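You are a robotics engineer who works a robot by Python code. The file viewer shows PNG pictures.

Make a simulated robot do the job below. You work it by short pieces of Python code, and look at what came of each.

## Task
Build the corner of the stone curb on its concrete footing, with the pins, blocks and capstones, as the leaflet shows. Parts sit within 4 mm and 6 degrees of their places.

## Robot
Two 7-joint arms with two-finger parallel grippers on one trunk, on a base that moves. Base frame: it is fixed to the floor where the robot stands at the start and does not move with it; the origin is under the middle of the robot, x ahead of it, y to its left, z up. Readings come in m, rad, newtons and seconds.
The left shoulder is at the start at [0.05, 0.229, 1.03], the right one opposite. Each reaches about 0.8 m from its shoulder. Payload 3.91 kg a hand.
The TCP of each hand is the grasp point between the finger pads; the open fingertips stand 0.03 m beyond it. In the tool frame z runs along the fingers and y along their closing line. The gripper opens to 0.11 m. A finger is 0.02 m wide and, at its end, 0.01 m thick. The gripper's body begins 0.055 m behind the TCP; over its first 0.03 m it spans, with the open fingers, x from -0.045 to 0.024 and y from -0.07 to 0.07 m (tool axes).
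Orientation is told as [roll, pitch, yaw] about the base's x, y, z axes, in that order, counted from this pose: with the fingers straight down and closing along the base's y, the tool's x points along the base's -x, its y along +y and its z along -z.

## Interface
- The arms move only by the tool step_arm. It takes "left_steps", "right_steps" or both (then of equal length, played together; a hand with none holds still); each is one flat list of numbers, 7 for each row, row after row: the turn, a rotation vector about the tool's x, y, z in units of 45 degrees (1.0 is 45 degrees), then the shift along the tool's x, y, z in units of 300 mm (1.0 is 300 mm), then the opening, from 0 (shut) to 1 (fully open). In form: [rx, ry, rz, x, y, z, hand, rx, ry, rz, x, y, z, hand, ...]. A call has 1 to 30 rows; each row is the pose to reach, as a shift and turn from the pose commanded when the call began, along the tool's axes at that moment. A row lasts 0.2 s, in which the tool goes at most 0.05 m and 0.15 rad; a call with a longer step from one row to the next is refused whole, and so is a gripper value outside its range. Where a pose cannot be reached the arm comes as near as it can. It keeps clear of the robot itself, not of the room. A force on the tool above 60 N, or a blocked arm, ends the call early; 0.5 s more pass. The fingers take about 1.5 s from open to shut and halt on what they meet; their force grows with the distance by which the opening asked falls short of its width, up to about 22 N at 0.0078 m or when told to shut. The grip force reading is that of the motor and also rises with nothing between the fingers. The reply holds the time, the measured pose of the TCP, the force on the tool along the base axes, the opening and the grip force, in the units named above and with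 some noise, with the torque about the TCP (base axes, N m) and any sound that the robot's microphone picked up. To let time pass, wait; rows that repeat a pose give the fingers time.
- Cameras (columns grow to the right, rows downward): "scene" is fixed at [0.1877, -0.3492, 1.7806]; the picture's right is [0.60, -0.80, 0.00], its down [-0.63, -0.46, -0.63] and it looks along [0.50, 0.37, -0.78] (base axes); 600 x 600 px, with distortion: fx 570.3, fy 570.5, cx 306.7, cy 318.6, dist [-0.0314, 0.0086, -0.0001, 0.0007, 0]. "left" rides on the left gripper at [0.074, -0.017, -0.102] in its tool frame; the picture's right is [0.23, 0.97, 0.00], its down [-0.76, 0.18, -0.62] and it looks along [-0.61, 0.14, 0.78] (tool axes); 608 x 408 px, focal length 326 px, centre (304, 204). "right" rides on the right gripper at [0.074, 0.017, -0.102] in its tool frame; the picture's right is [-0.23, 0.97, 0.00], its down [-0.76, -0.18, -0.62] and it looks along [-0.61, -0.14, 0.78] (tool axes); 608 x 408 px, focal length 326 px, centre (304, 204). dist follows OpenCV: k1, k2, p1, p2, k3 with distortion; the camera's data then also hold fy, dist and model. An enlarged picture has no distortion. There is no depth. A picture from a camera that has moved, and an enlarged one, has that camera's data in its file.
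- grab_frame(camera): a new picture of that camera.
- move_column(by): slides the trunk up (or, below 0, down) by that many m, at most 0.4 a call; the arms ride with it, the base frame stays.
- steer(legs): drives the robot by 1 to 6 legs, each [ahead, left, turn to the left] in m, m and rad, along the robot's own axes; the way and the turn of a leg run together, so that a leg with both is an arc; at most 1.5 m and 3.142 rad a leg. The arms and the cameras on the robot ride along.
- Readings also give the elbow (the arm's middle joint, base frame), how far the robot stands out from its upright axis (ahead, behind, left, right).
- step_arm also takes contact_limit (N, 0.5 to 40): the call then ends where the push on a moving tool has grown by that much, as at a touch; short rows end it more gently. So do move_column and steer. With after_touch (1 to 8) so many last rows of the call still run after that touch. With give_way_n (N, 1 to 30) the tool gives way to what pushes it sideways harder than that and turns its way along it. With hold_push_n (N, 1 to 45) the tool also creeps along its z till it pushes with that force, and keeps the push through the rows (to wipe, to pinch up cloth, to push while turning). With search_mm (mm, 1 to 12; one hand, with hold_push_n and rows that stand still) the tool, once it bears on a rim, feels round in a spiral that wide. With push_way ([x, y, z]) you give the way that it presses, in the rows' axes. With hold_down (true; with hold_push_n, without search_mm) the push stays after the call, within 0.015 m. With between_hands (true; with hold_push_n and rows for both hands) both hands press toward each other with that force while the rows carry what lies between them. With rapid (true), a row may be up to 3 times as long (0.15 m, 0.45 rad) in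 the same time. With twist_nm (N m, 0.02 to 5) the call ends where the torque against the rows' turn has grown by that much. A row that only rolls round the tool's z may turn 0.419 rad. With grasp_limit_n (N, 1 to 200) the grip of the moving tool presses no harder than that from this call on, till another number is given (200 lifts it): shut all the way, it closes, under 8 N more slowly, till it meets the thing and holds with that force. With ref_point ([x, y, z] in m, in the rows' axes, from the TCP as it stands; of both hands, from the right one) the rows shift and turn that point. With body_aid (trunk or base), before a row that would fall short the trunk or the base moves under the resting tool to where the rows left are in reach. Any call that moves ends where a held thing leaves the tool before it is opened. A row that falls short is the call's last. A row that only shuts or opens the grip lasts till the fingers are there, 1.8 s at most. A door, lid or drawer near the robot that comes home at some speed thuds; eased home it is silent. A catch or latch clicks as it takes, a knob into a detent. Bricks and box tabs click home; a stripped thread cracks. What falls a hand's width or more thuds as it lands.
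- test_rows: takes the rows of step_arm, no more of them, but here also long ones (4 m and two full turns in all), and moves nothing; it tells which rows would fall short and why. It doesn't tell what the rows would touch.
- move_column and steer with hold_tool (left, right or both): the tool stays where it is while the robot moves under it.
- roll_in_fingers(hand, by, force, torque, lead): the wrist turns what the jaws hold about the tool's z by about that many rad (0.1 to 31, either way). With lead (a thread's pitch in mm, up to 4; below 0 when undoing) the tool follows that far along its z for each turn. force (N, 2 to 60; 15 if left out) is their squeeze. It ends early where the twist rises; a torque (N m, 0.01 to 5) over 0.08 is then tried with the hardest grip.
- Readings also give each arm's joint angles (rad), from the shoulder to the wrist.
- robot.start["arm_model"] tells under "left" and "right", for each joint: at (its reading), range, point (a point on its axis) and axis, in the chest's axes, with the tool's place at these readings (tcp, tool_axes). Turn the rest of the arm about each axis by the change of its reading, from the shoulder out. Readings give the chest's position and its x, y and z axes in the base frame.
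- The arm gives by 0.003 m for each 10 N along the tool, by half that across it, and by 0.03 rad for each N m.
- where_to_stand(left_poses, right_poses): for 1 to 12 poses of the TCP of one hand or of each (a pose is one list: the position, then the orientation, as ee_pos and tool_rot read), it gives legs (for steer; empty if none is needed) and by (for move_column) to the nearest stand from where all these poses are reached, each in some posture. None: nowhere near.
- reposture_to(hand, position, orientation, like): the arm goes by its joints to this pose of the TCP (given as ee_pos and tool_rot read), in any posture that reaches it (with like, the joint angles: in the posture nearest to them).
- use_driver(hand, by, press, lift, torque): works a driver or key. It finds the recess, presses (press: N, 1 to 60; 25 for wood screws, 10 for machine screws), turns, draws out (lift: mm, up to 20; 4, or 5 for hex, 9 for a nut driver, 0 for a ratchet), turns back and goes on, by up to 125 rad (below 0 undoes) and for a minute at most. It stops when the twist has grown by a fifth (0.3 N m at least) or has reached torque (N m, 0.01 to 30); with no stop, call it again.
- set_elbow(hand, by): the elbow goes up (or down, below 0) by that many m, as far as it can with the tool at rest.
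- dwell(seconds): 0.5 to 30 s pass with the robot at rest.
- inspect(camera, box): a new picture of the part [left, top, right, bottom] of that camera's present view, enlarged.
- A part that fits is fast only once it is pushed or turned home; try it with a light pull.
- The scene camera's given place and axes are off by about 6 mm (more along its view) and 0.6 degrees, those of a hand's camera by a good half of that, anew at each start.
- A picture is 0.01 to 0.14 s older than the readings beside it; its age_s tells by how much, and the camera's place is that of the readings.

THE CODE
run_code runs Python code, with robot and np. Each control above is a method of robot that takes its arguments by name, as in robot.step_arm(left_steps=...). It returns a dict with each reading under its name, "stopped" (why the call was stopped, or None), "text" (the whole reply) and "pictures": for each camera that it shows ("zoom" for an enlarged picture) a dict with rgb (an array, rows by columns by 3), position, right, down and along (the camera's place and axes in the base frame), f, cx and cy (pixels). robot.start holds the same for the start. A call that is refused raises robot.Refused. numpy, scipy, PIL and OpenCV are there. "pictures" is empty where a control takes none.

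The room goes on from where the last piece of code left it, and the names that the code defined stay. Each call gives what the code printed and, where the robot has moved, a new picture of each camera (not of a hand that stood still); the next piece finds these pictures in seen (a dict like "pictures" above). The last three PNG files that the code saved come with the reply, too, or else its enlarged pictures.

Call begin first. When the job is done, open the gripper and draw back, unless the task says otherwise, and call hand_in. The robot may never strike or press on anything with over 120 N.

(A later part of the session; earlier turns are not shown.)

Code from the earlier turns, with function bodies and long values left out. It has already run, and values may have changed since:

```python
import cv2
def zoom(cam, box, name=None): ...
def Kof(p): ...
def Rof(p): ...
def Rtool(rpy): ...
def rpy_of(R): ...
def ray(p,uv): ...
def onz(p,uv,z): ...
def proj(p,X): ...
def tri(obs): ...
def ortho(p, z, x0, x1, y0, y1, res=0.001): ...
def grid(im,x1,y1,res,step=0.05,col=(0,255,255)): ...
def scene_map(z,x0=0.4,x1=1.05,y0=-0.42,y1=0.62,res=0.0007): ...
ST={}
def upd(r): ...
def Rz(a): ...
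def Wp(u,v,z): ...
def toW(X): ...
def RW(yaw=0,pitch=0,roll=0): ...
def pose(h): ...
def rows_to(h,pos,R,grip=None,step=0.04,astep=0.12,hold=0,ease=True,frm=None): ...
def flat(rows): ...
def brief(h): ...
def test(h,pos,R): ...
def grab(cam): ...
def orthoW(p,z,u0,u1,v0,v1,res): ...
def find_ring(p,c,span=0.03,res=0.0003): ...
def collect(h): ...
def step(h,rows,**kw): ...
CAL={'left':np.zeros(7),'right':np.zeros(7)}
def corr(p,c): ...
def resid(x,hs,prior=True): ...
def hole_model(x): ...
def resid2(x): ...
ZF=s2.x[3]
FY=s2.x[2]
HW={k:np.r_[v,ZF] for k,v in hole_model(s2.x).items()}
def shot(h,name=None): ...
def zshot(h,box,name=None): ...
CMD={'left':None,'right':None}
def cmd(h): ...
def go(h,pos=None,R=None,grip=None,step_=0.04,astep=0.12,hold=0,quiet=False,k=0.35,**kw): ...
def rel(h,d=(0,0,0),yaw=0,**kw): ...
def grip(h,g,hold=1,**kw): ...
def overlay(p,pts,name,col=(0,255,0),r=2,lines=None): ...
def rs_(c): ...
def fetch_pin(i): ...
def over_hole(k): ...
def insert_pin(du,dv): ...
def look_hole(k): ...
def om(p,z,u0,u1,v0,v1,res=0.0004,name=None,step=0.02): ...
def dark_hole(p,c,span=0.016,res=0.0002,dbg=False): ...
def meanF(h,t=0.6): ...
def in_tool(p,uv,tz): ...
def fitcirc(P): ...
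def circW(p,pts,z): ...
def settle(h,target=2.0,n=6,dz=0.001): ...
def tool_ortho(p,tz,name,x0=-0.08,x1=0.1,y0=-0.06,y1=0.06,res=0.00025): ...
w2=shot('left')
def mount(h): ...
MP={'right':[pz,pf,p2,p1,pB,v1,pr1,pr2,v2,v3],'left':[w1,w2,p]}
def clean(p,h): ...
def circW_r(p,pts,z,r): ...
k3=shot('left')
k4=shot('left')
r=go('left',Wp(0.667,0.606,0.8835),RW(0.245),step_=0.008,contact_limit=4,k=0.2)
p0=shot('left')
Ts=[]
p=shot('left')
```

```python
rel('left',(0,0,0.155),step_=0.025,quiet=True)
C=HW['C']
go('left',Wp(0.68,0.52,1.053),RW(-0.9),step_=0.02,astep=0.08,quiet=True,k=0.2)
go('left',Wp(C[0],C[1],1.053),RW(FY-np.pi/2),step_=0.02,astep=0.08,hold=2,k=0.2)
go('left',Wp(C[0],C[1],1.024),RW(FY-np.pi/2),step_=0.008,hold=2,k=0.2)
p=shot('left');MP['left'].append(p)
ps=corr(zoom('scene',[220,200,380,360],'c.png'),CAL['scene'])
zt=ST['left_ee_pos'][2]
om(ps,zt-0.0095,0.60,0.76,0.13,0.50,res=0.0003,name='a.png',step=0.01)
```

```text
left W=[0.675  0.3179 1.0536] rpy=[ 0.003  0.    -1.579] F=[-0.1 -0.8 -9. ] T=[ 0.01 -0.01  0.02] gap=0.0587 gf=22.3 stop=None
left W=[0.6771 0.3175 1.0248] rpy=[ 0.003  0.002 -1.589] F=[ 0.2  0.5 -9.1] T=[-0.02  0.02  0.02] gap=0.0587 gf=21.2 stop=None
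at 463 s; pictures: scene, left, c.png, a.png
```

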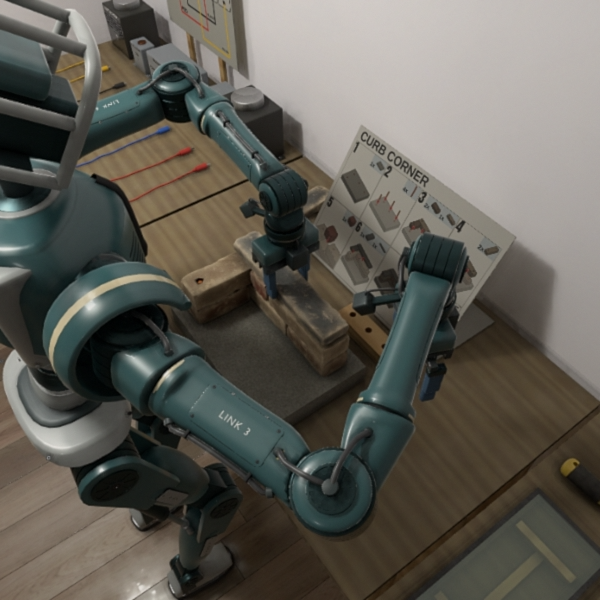

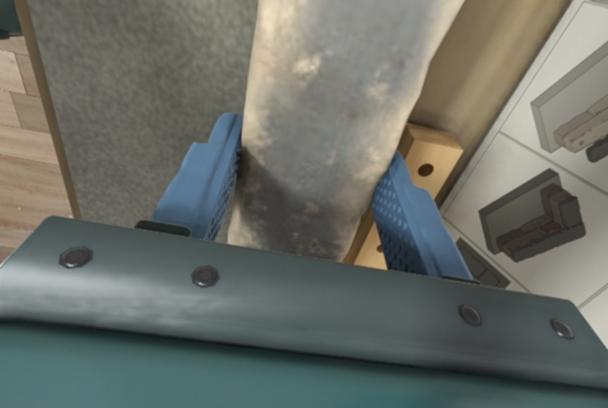

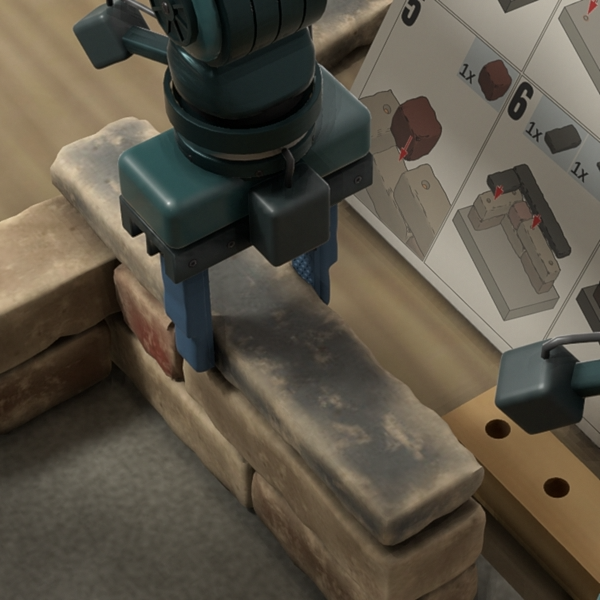

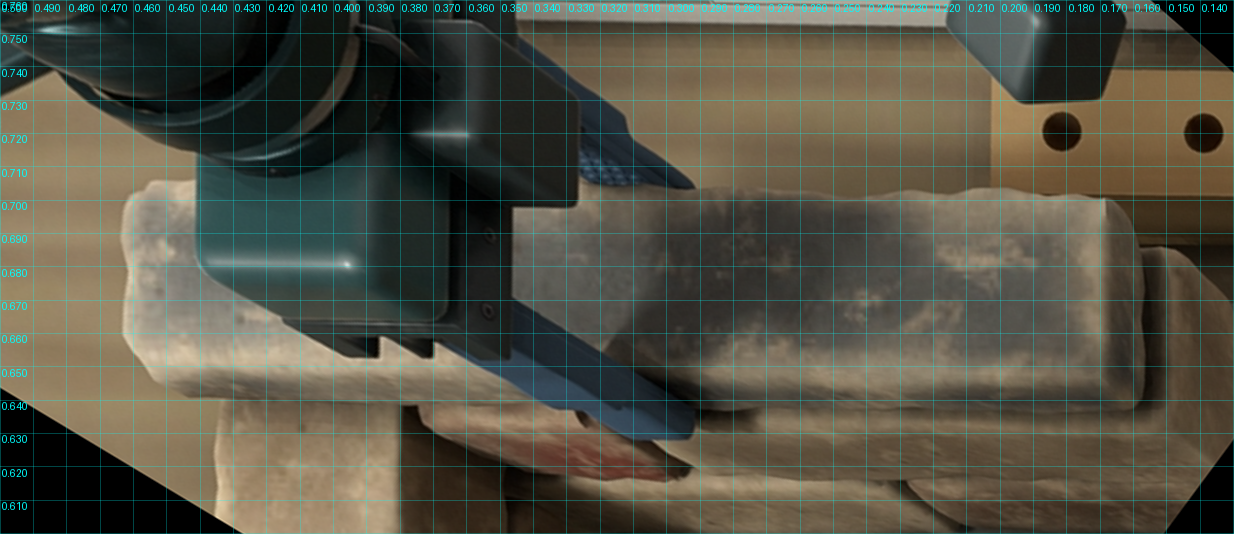

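```python
r=rel('left',(0.0007,0.0003,-0.001),quiet=True)
r=rel('left',(0,0,-0.012),step_=0.0015,contact_limit=6)
settle('left',0.5)
ps=corr(zoom('scene',[220,200,380,360],'c.png'),CAL['scene'])
om(ps,1.009,0.60,0.76,0.13,0.50,res=0.0003,name='a.png',step=0.01)
```

```text
>> stopped in row 8 (left hand): the force on the tool changed by as much as was asked; the commanded pose now lies on the row's line, as far along as the tool got
left W=[0.677  0.3178 1.0178] rpy=[ 0.001  0.002 -1.589] F=[-0.6  0.1 -8.6] T=[0.04 0.   0.  ] gap=0.0587 gf=21.7 stop=stopped in row 8 (left hand): the force on the tool changed by as much as was asked; the commanded pose now lies on the row's line, as far along as the tool got
 F [-0.3  0.2 -8.2] z 1.0178 T [0.01 0.01 0.03]
 F [ 0.3  0.5 -3.8] z 1.0177 T [-0.02  0.18 -0.02]
 F [-0.9 -2.  -0.4] z 1.0177 T [0.02 0.1  0.  ]
 F [ 0.3 -4.   1.3] z 1.0177 T [0.1  0.16 0.  ]
at 469 s; pictures: scene, left, c.png, a.png
```

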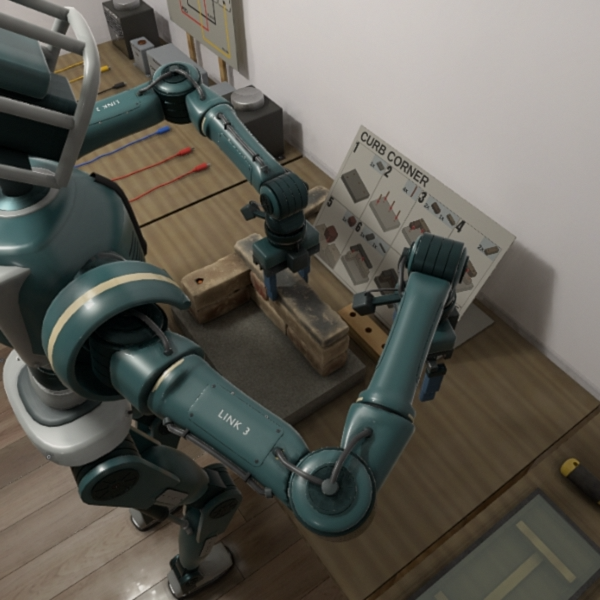

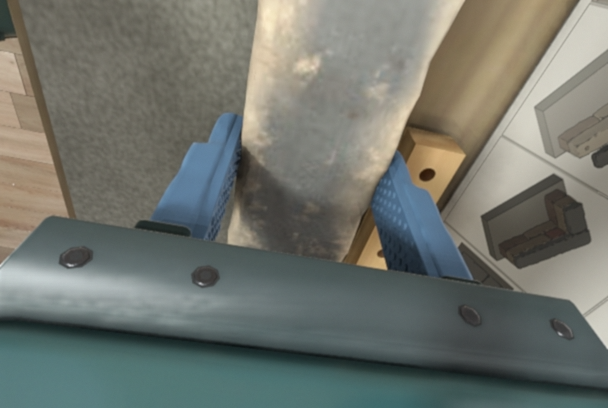

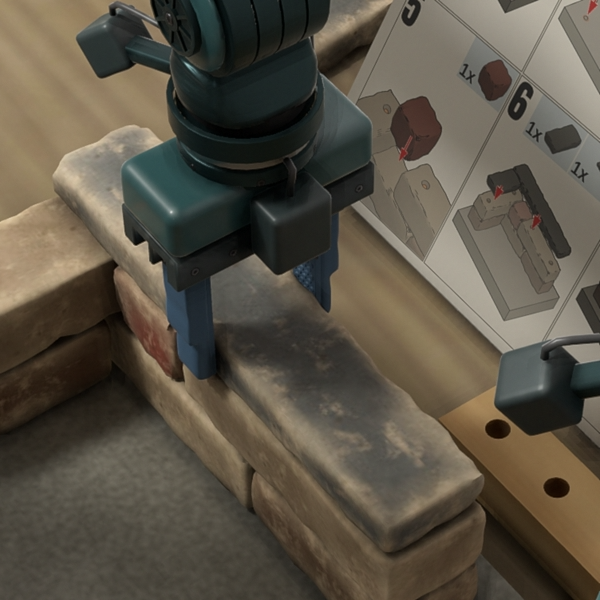

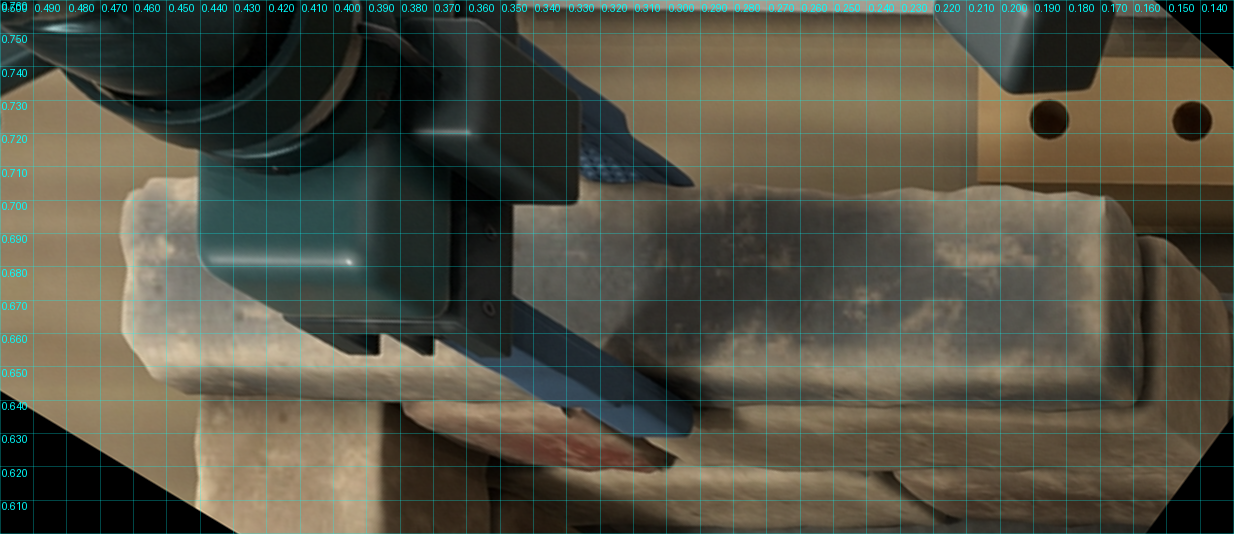

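```python
grip('left',0.75)
rel('left',(0,0,0.09),step_=0.02,quiet=True)
go('left',Wp(0.74,0.62,1.11),RW(0.1),quiet=True)
r=upd(robot.move_column(by=-0.04));CMD['left']=CMD['right']=None;print(ST['chest position'],ST['stopped'])
go('left',Wp(0.89,0.615,1.0),RW(0.1),grip=0.72,hold=2)
p=shot('left');MP['left'].append(p);om(p,0.874,0.86,1.04,0.54,0.70,res=0.00025,name='a.png',step=0.01)
om(w2,0.874,0.86,1.04,0.54,0.70,res=0.00025,name='b.png',step=0.01)
test('left',Wp(0.95,0.617,0.93),RW(0.1));test('left',Wp(0.95,0.617,0.883),RW(0.1))
```

```text
left W=[0.6775 0.318  1.0178] rpy=[-0.001  0.003 -1.588] F=[ 0.4 -0.3  0.6] T=[-0.01  0.01 -0.01] gap=0.0824 gf=0.0 stop=None
[0.4147, 0.3074, 1.184] None
left W=[0.8902 0.6142 1.    ] rpy=[-0.007 -0.001  0.094] F=[ 0.2  0.6 -0.9] T=[-0.03 -0.01  0.01] gap=0.0793 gf=0.1 stop=None
every row is in reach
every row is in reach
at 479 s; pictures: scene, right, left, a.png, b.png
```

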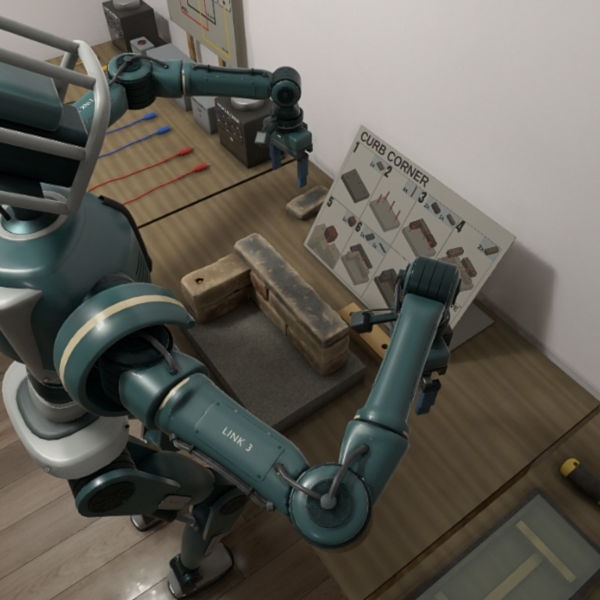

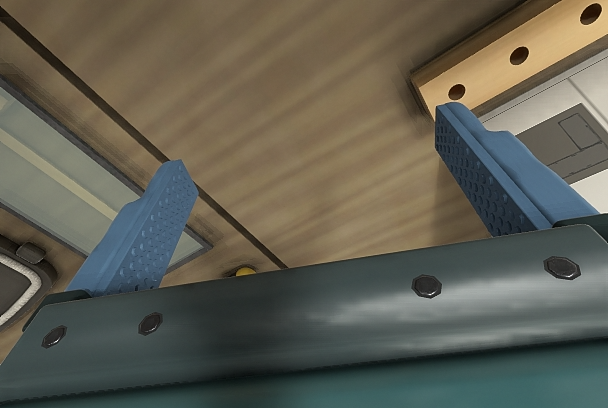

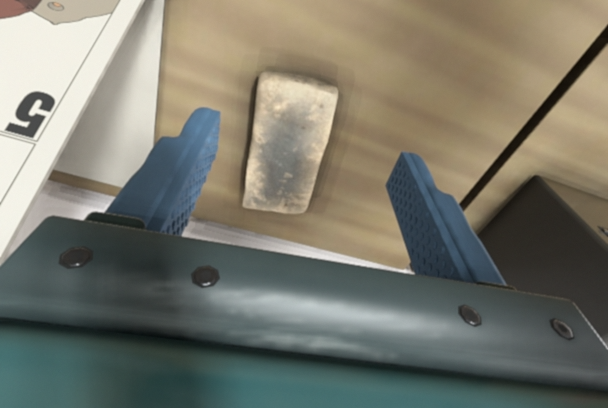

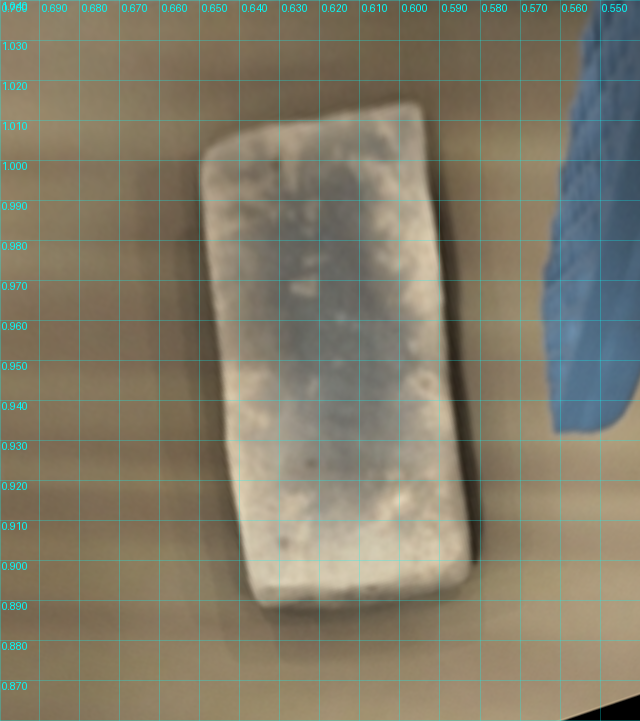

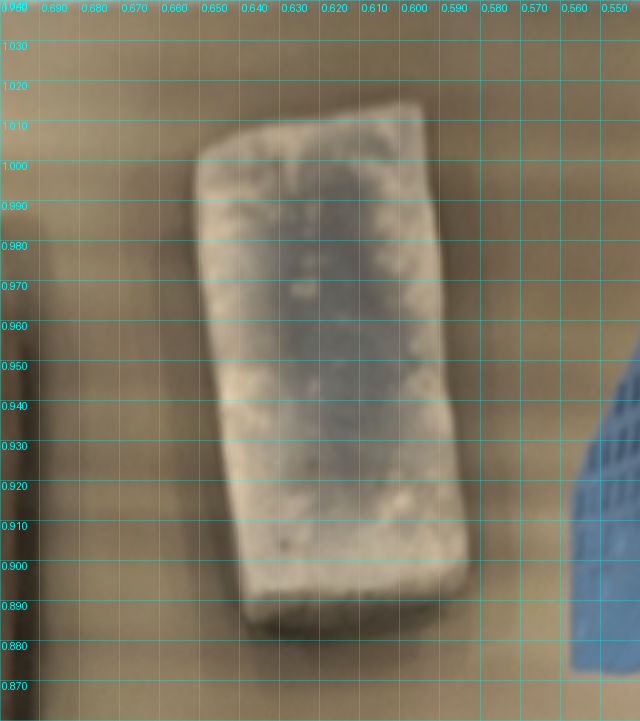

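```python
r=go('left',Wp(0.953,0.616,0.925),RW(0.11),step_=0.02,hold=2,k=0.3)
p=shot('left');MP['left'].append(p);om(p,0.874,0.86,1.04,0.54,0.70,res=0.00025,name='a.png',step=0.01)
assert 'out of reach' not in r['text']
r=go('left',Wp(0.953,0.616,0.8835),RW(0.11),step_=0.008,contact_limit=4,k=0.2)
assert not r['stopped']
grip('left',0.0);zg=ST['left_ee_pos'][2]
assert ST['left_finger_gap']>0.05
rel('left',(-0.003,0,0.015),step_=0.005,hold=2);print(meanF('left'))
p=shot('left');MP['left'].append(p)
q=tool_ortho(clean(p,'left'),zg-0.874,'b.png')
```

```text
left W=[0.9541 0.6145 0.927 ] rpy=[ 0.    -0.003  0.111] F=[-0.5 -0.6  0. ] T=[-0.03 -0.02 -0.03] gap=0.0793 gf=0.0 stop=None
left W=[0.9531 0.6153 0.8838] rpy=[-0.    -0.003  0.113] F=[-0.2  0.3  0.5] T=[0.01 0.   0.02] gap=0.0793 gf=0.0 stop=None
left W=[0.9531 0.6152 0.8837] rpy=[ 0.    -0.003  0.111] F=[ 0.7 -0.2  0.1] T=[-0.02  0.03  0.03] gap=0.0581 gf=22.1 stop=None
left W=[0.9511 0.6158 0.8983] rpy=[-0.    -0.003  0.113] F=[-0.4  0.1 -4.1] T=[-0.02  0.    0.03] gap=0.058 gf=21.5 stop=None
[ 0.1825 -0.0479 -3.8   ]
at 486 s; pictures: scene, left, a.png, b.png
```

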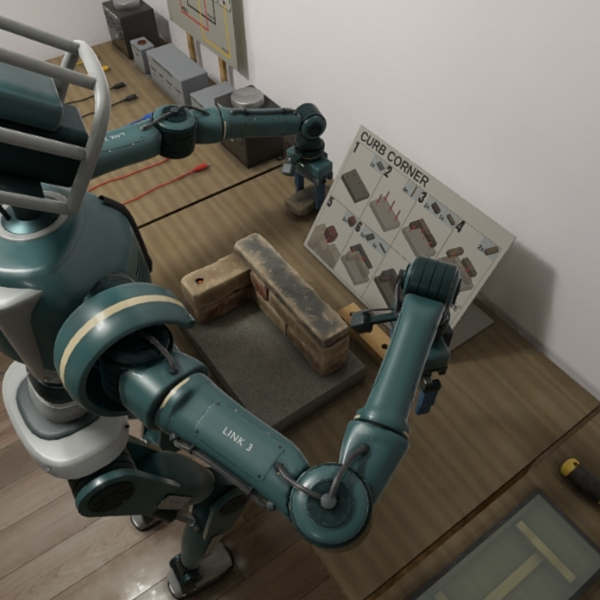

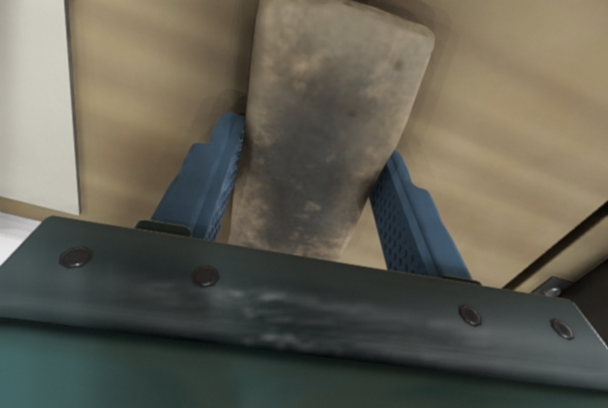

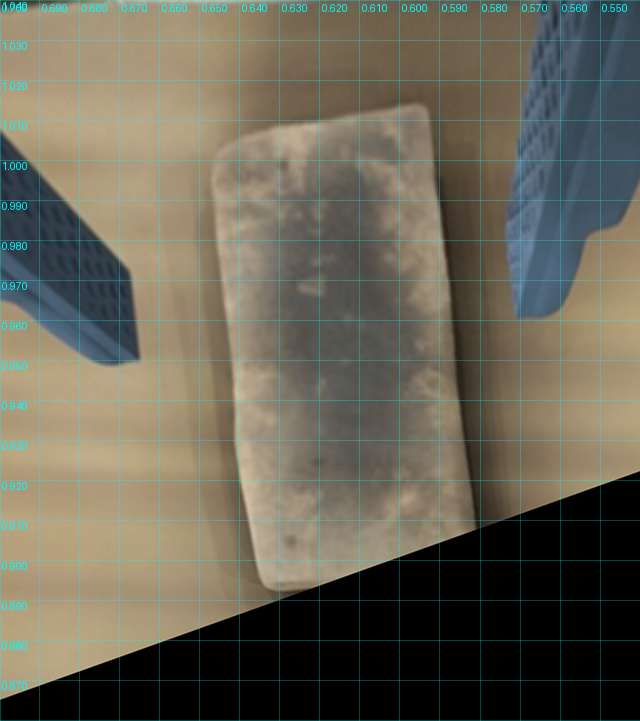

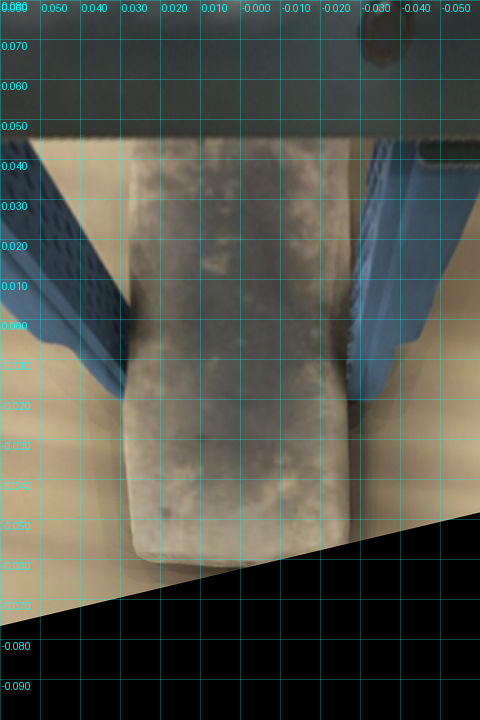

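```python
rel('left',(-0.12,0.01,0.08),step_=0.025,quiet=True)
go('left',Wp(0.72,0.62,1.07),RW(-0.7),step_=0.025,astep=0.1,quiet=True,k=0.2)
go('left',Wp(0.66,0.55,1.07),RW(-2.3),step_=0.025,astep=0.1,quiet=True,k=0.2)
Rt=RW(FY-np.pi)
test('left',Wp(0.584,0.4383,1.07),Rt)
go('left',Wp(0.584,0.4383,1.07),Rt,step_=0.025,astep=0.1,hold=2,k=0.25)
go('left',Wp(0.584,0.4383,1.048),Rt,step_=0.008,hold=2,k=0.25)
p=shot('left');MP['left'].append(p);om(p,1.009,0.54,0.68,0.38,0.50,res=0.0002,name='a.png',step=0.01)
ps=corr(zoom('scene',[165,205,295,335],'c.png'),CAL['scene'])
zt=ST['left_ee_pos'][2];om(ps,zt-0.0097,0.50,0.72,0.38,0.50,res=0.0003,name='b.png',step=0.01)
```

```text
every row is in reach
left W=[0.5849 0.4374 1.0698] rpy=[ 0.001 -0.002  3.132] F=[ 0.8  0.4 -4.1] T=[-0.01 -0.03  0.  ] gap=0.058 gf=21.6 stop=None
left W=[0.5832 0.438  1.0477] rpy=[ 0.    -0.002  3.132] F=[-0.1  0.3 -3.5] T=[-0.01  0.04 -0.02] gap=0.058 gf=21.9 stop=None
at 498 s; pictures: scene, left, a.png, c.png, b.png
```

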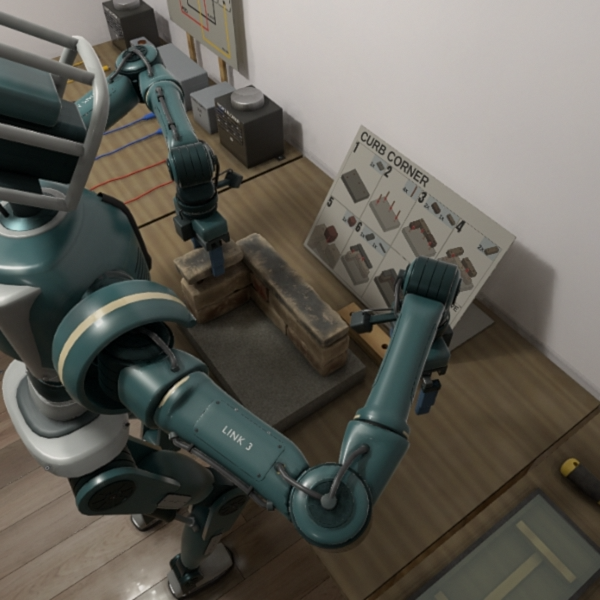

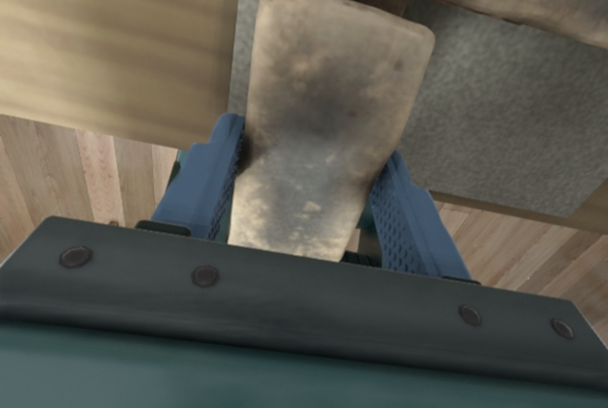

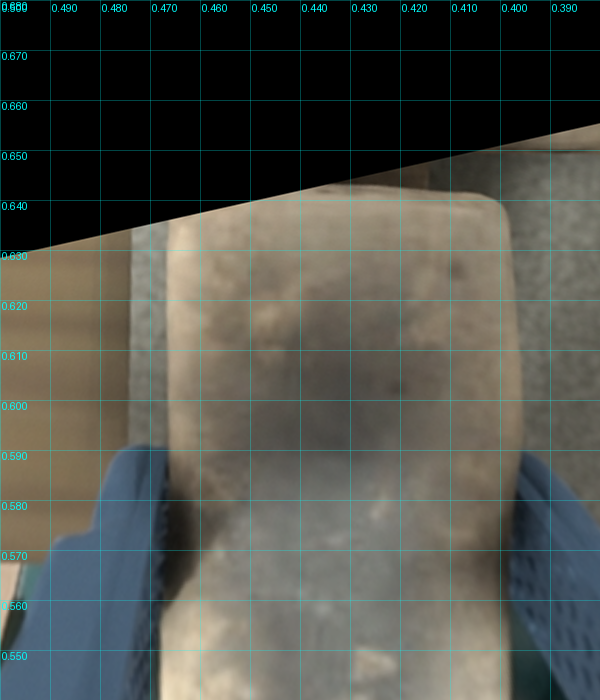

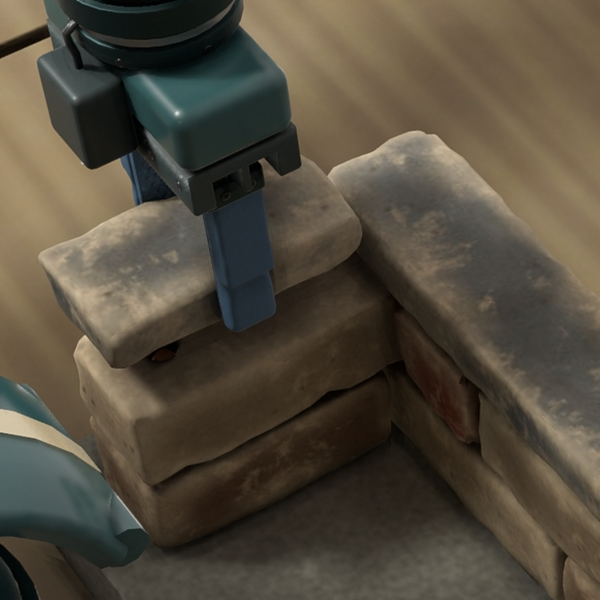

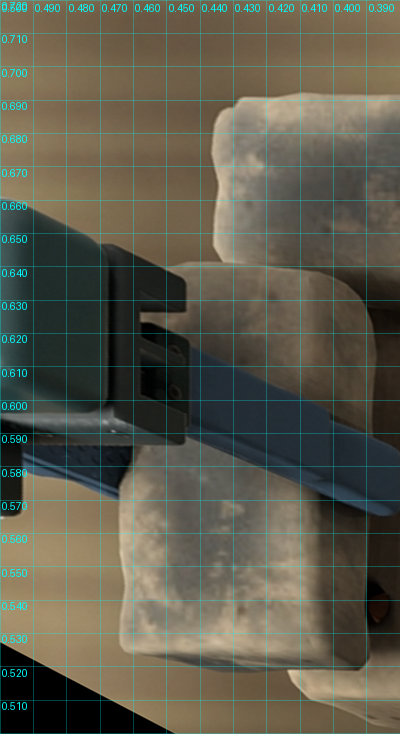

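```python
r=rel('left',(0.001,0,-0.026),step_=0.003,contact_limit=3)
r=rel('left',(0.003,0,0),step_=0.001,contact_limit=3,hold=1)
p=shot('left');MP['left'].append(p);om(p,1.009,0.54,0.68,0.38,0.50,res=0.0002,name='a.png',step=0.01)
ps=corr(zoom('scene',[165,205,295,335],'c.png'),CAL['scene'])
zt=ST['left_ee_pos'][2];om(ps,zt-0.0097,0.50,0.72,0.38,0.50,res=0.0003,name='b.png',step=0.01)
```

```text
left W=[0.5853 0.4387 1.0227] rpy=[ 0.    -0.002  3.132] F=[-0.3  0.5 -4.1] T=[ 0.02 -0.    0.02] gap=0.058 gf=22.1 stop=None
left W=[0.5881 0.4391 1.0221] rpy=[ 0.    -0.002  3.132] F=[ 0.3 -0.6 -3.6] T=[ 0.02 -0.    0.03] gap=0.058 gf=22.0 stop=None
at 502 s; pictures: scene, left, a.png, c.png, b.png
```

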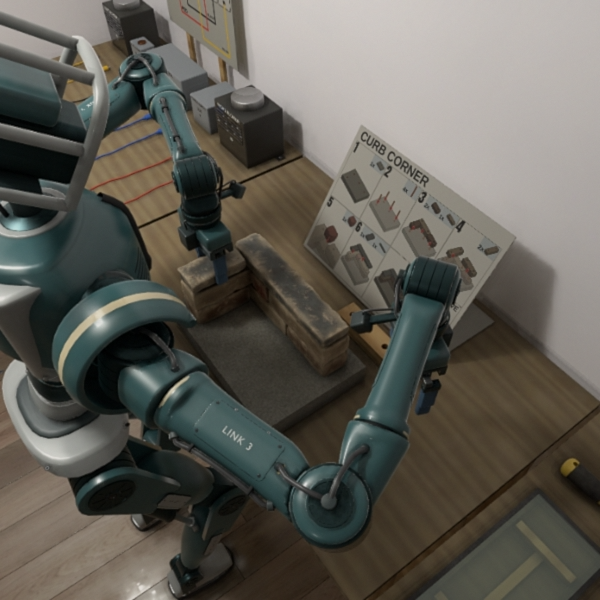

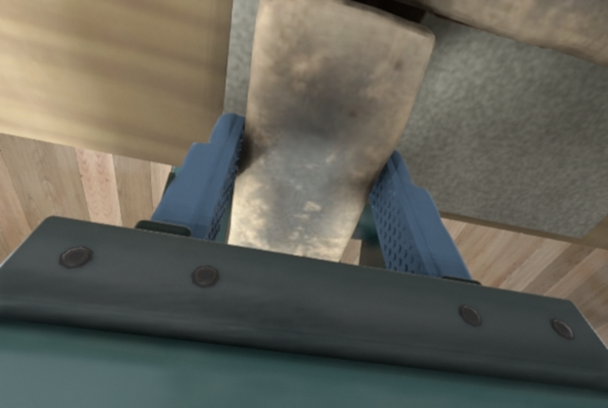

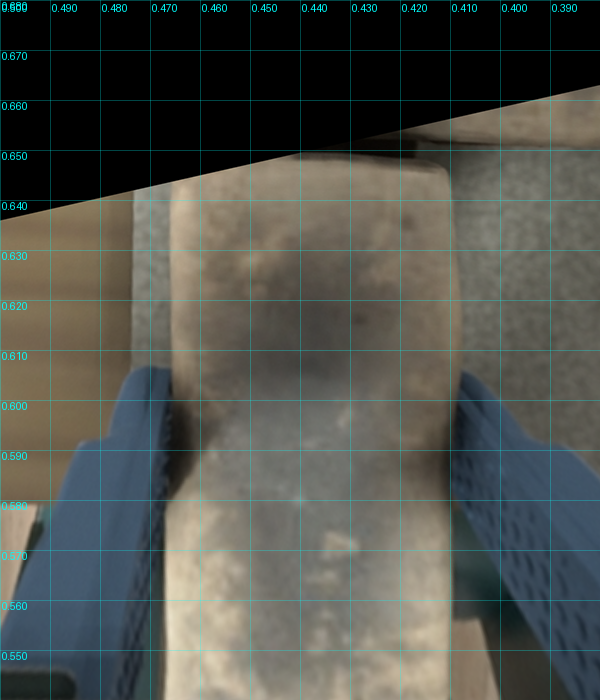

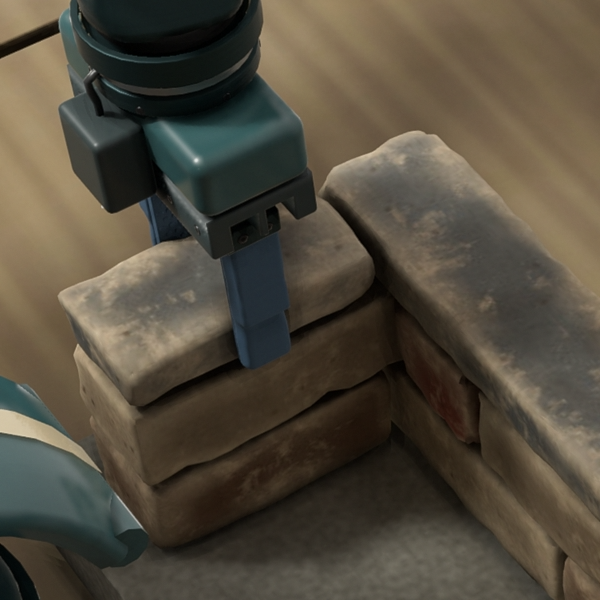

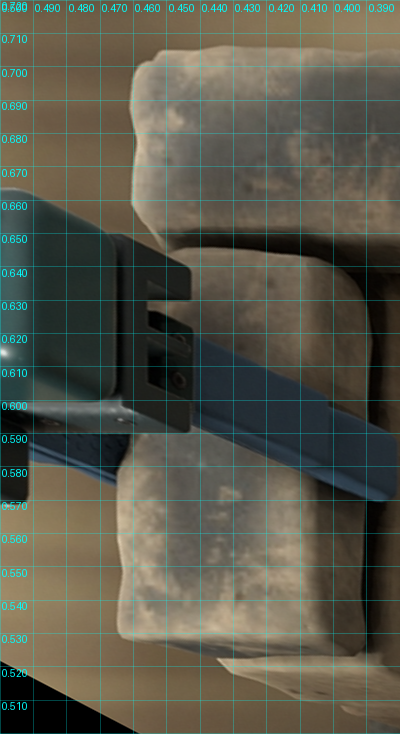

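```python
r=rel('left',(0.0005,0,-0.009),step_=0.0015,contact_limit=3)
settle('left',0.0)
grip('left',0.78)
rel('left',(0,0,0.09),step_=0.02)
go('left',Wp(0.66,0.60,1.11),RW(-1.6),quiet=True)
go('left',Wp(0.66,0.72,1.11),RW(0),grip=1.0,quiet=True)
ps=corr(zoom('scene',[165,215,375,425],'c.png'),CAL['scene'])
om(ps,1.009,0.50,0.74,0.14,0.50,res=0.0003,name='b.png',step=0.01)
```

```text
>> stopped in row 5 (left hand): the force on the tool changed by as much as was asked; the commanded pose now lies on the row's line, as far along as the tool got
left W=[0.5873 0.439  1.0178] rpy=[ 0.    -0.003  3.132] F=[-0.4  0.5 -3.1] T=[ 0.01  0.03 -0.01] gap=0.058 gf=21.7 stop=stopped in row 5 (left hand): the force on the tool changed by as much as was asked; the commanded pose now lies on the row's line, as far along as the tool got
 F [-0.2 -0.4 -3.2] z 1.0178 T [-0.02  0.02 -0.01]
 F [ 0.8 -0.5 -0.3] z 1.0184 T [0.09 0.05 0.02]
 F [ 0.4 -0.4  2.7] z 1.0184 T [ 0.22  0.08 -0.03]
left W=[0.5879 0.4397 1.0185] rpy=[ 0.    -0.001  3.132] F=[0.  0.2 0. ] T=[ 0.02  0.01 -0.01] gap=0.0861 gf=0.0 stop=None
left W=[0.5871 0.4396 1.1056] rpy=[ 0.    -0.001  3.132] F=[ 0.6 -0.3  1. ] T=[-0.01  0.02  0.02] gap=0.0861 gf=0.0 stop=None
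at 516 s; pictures: scene, left, c.png, b.png
```

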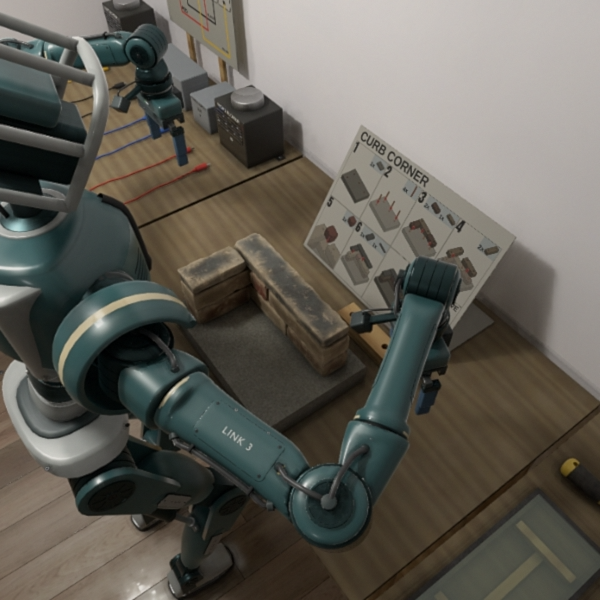

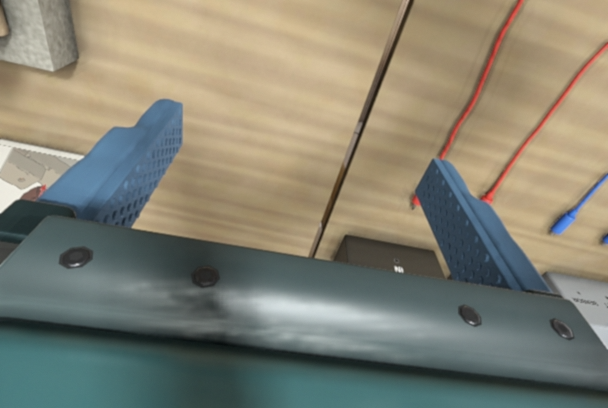

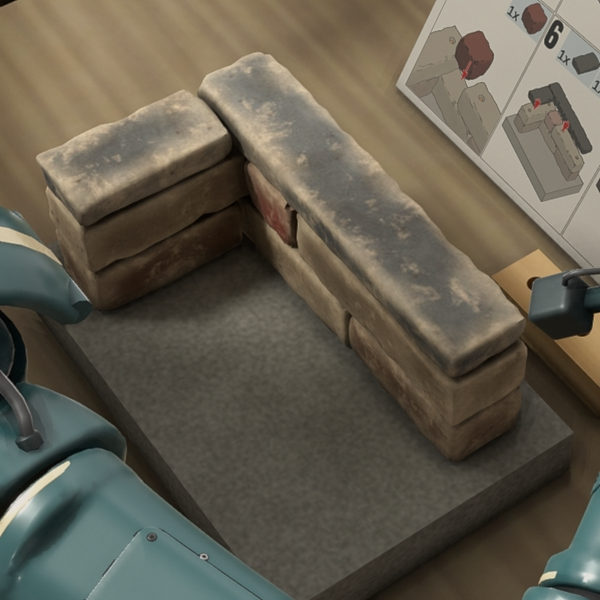

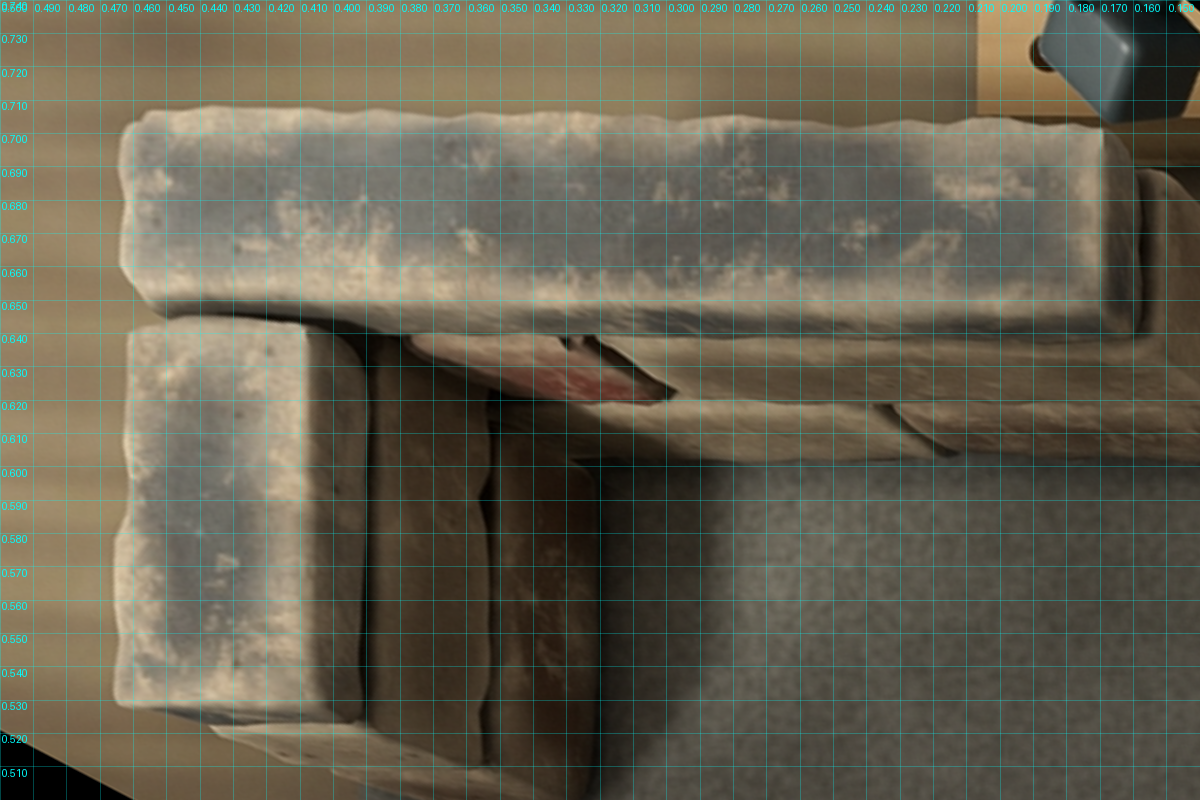

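```python
r=upd(robot.move_column(by=0.05));CMD['left']=CMD['right']=None
def Fp(du,dv,z): # footing frame about pin B
    return Wp(*(np.r_[HW['B'][:2],0]+Rz(FY)@np.array([du,dv,z])))
def rect(u0,u1,v0,v1,z): return [Fp(u0,v0,z),Fp(u1,v0,z),Fp(u1,v1,z),Fp(u0,v1,z),Fp(u0,v0,z)]
LINES=[rect(-0.0295,0.0295,-0.2695,0.0295,1.007),rect(-0.1495,-0.0305,-0.0295,0.0295,1.007),rect(-0.175,0.055,-0.295,0.055,ZF)]
def chk(name,box=[76,0,532,306]):
    p=zshot('right',box);q=dict(p);q['rgb']=cv2.resize(p['rgb'],None,fx=2,fy=2,interpolation=cv2.INTER_CUBIC);q['f']=p['f']*2;q['cx']=p['cx']*2+.5;q['cy']=p['cy']*2+.5
    overlay(q,[Fp(0,0,1.009)],name,lines=LINES);return p
go('right',Wp(0.68,0.15,1.15),RW(-0.2),quiet=True)
go('right',Wp(0.62,0.41,1.15),RW(0.0,0.3),hold=3)
f1=chk('a.png')
go('right',Wp(0.66,0.20,1.15),RW(0.0,0.3),hold=3)
f2=chk('b.png')
```

```text
right W=[0.616  0.4104 1.1503] rpy=[-0.003  0.299  0.004] F=[0.6 0.2 0.1] T=[-0.01 -0.01  0.  ] gap=0.11 gf=0.0 stop=None
right W=[0.6588 0.1986 1.1526] rpy=[0.005 0.296 0.001] F=[ 1.   0.4 -0.5] T=[ 0.03 -0.    0.01] gap=0.11 gf=0.0 stop=None
at 524 s; pictures: scene, right, left, a.png, b.png
```

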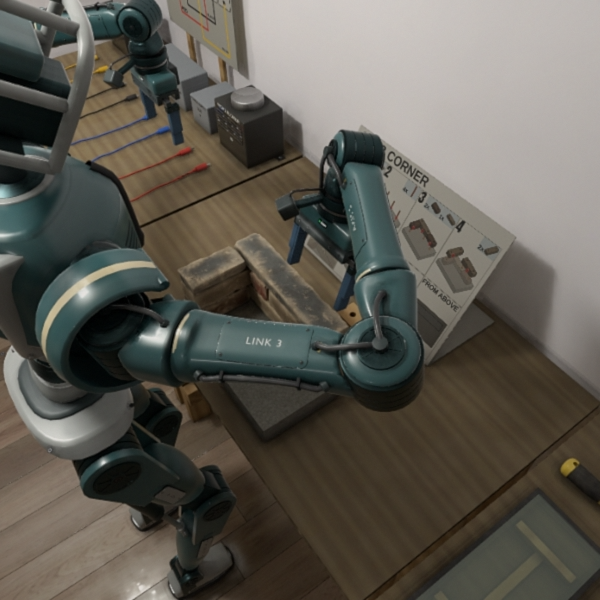

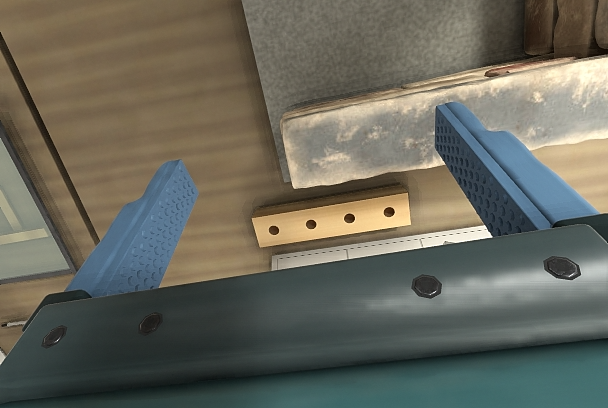

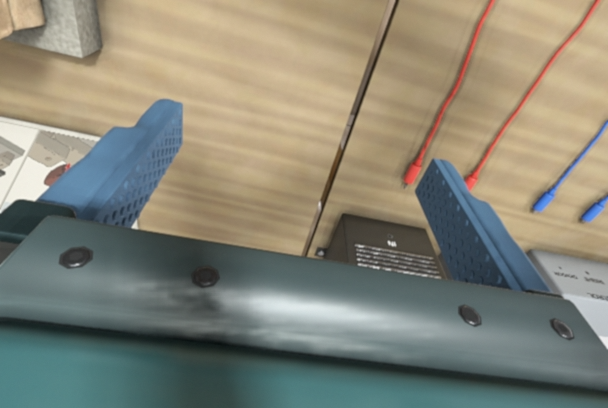

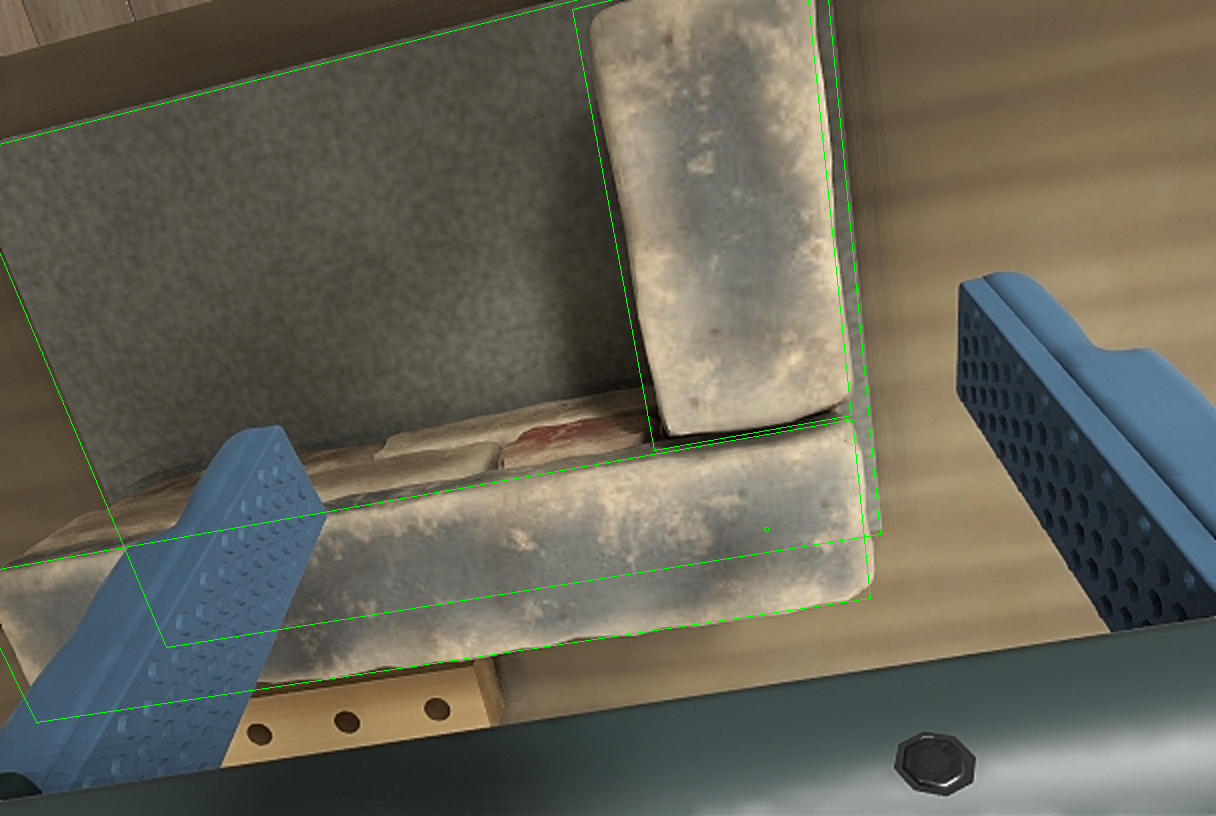

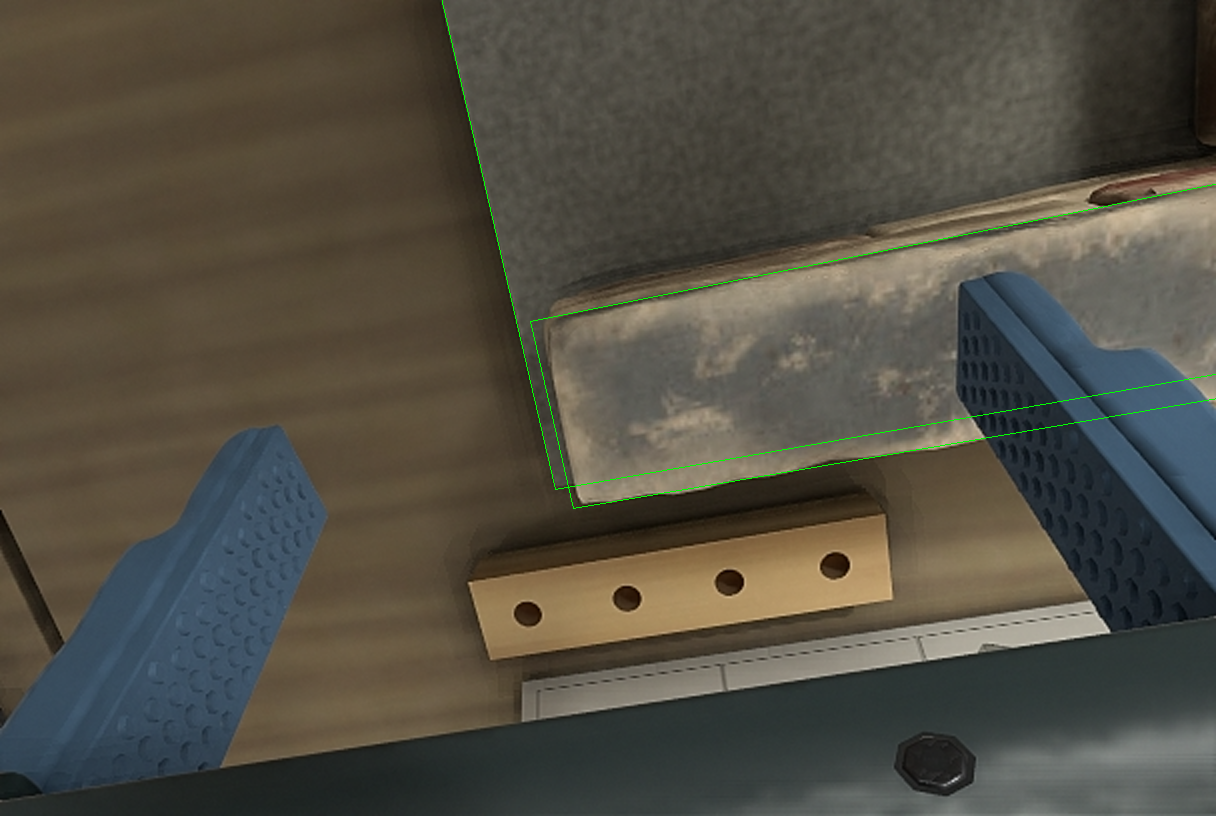

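```python
go('right',Wp(0.66,0.28,1.15),RW(-1.6,0.0),quiet=True)
go('right',Wp(0.64,0.41,1.15),RW(-np.pi,0.15),hold=3)
f3=chk('a.png')
go('right',Wp(0.70,0.20,1.15),RW(-np.pi,0.15),hold=3)
f4=chk('b.png')
```

```text
right W=[0.6399 0.4087 1.1496] rpy=[ 0.      0.148  -3.1402] F=[ 0.1  0.  -0.2] T=[0. 0. 0.] gap=0.11 gf=0.1 stop=None
right W=[0.6995 0.2003 1.1502] rpy=[ 0.      0.148  -3.1402] F=[-0.5 -0.9  0.9] T=[ 0.03 -0.02  0.03] gap=0.11 gf=0.0 stop=None
at 533 s; pictures: scene, right, a.png, b.png
```

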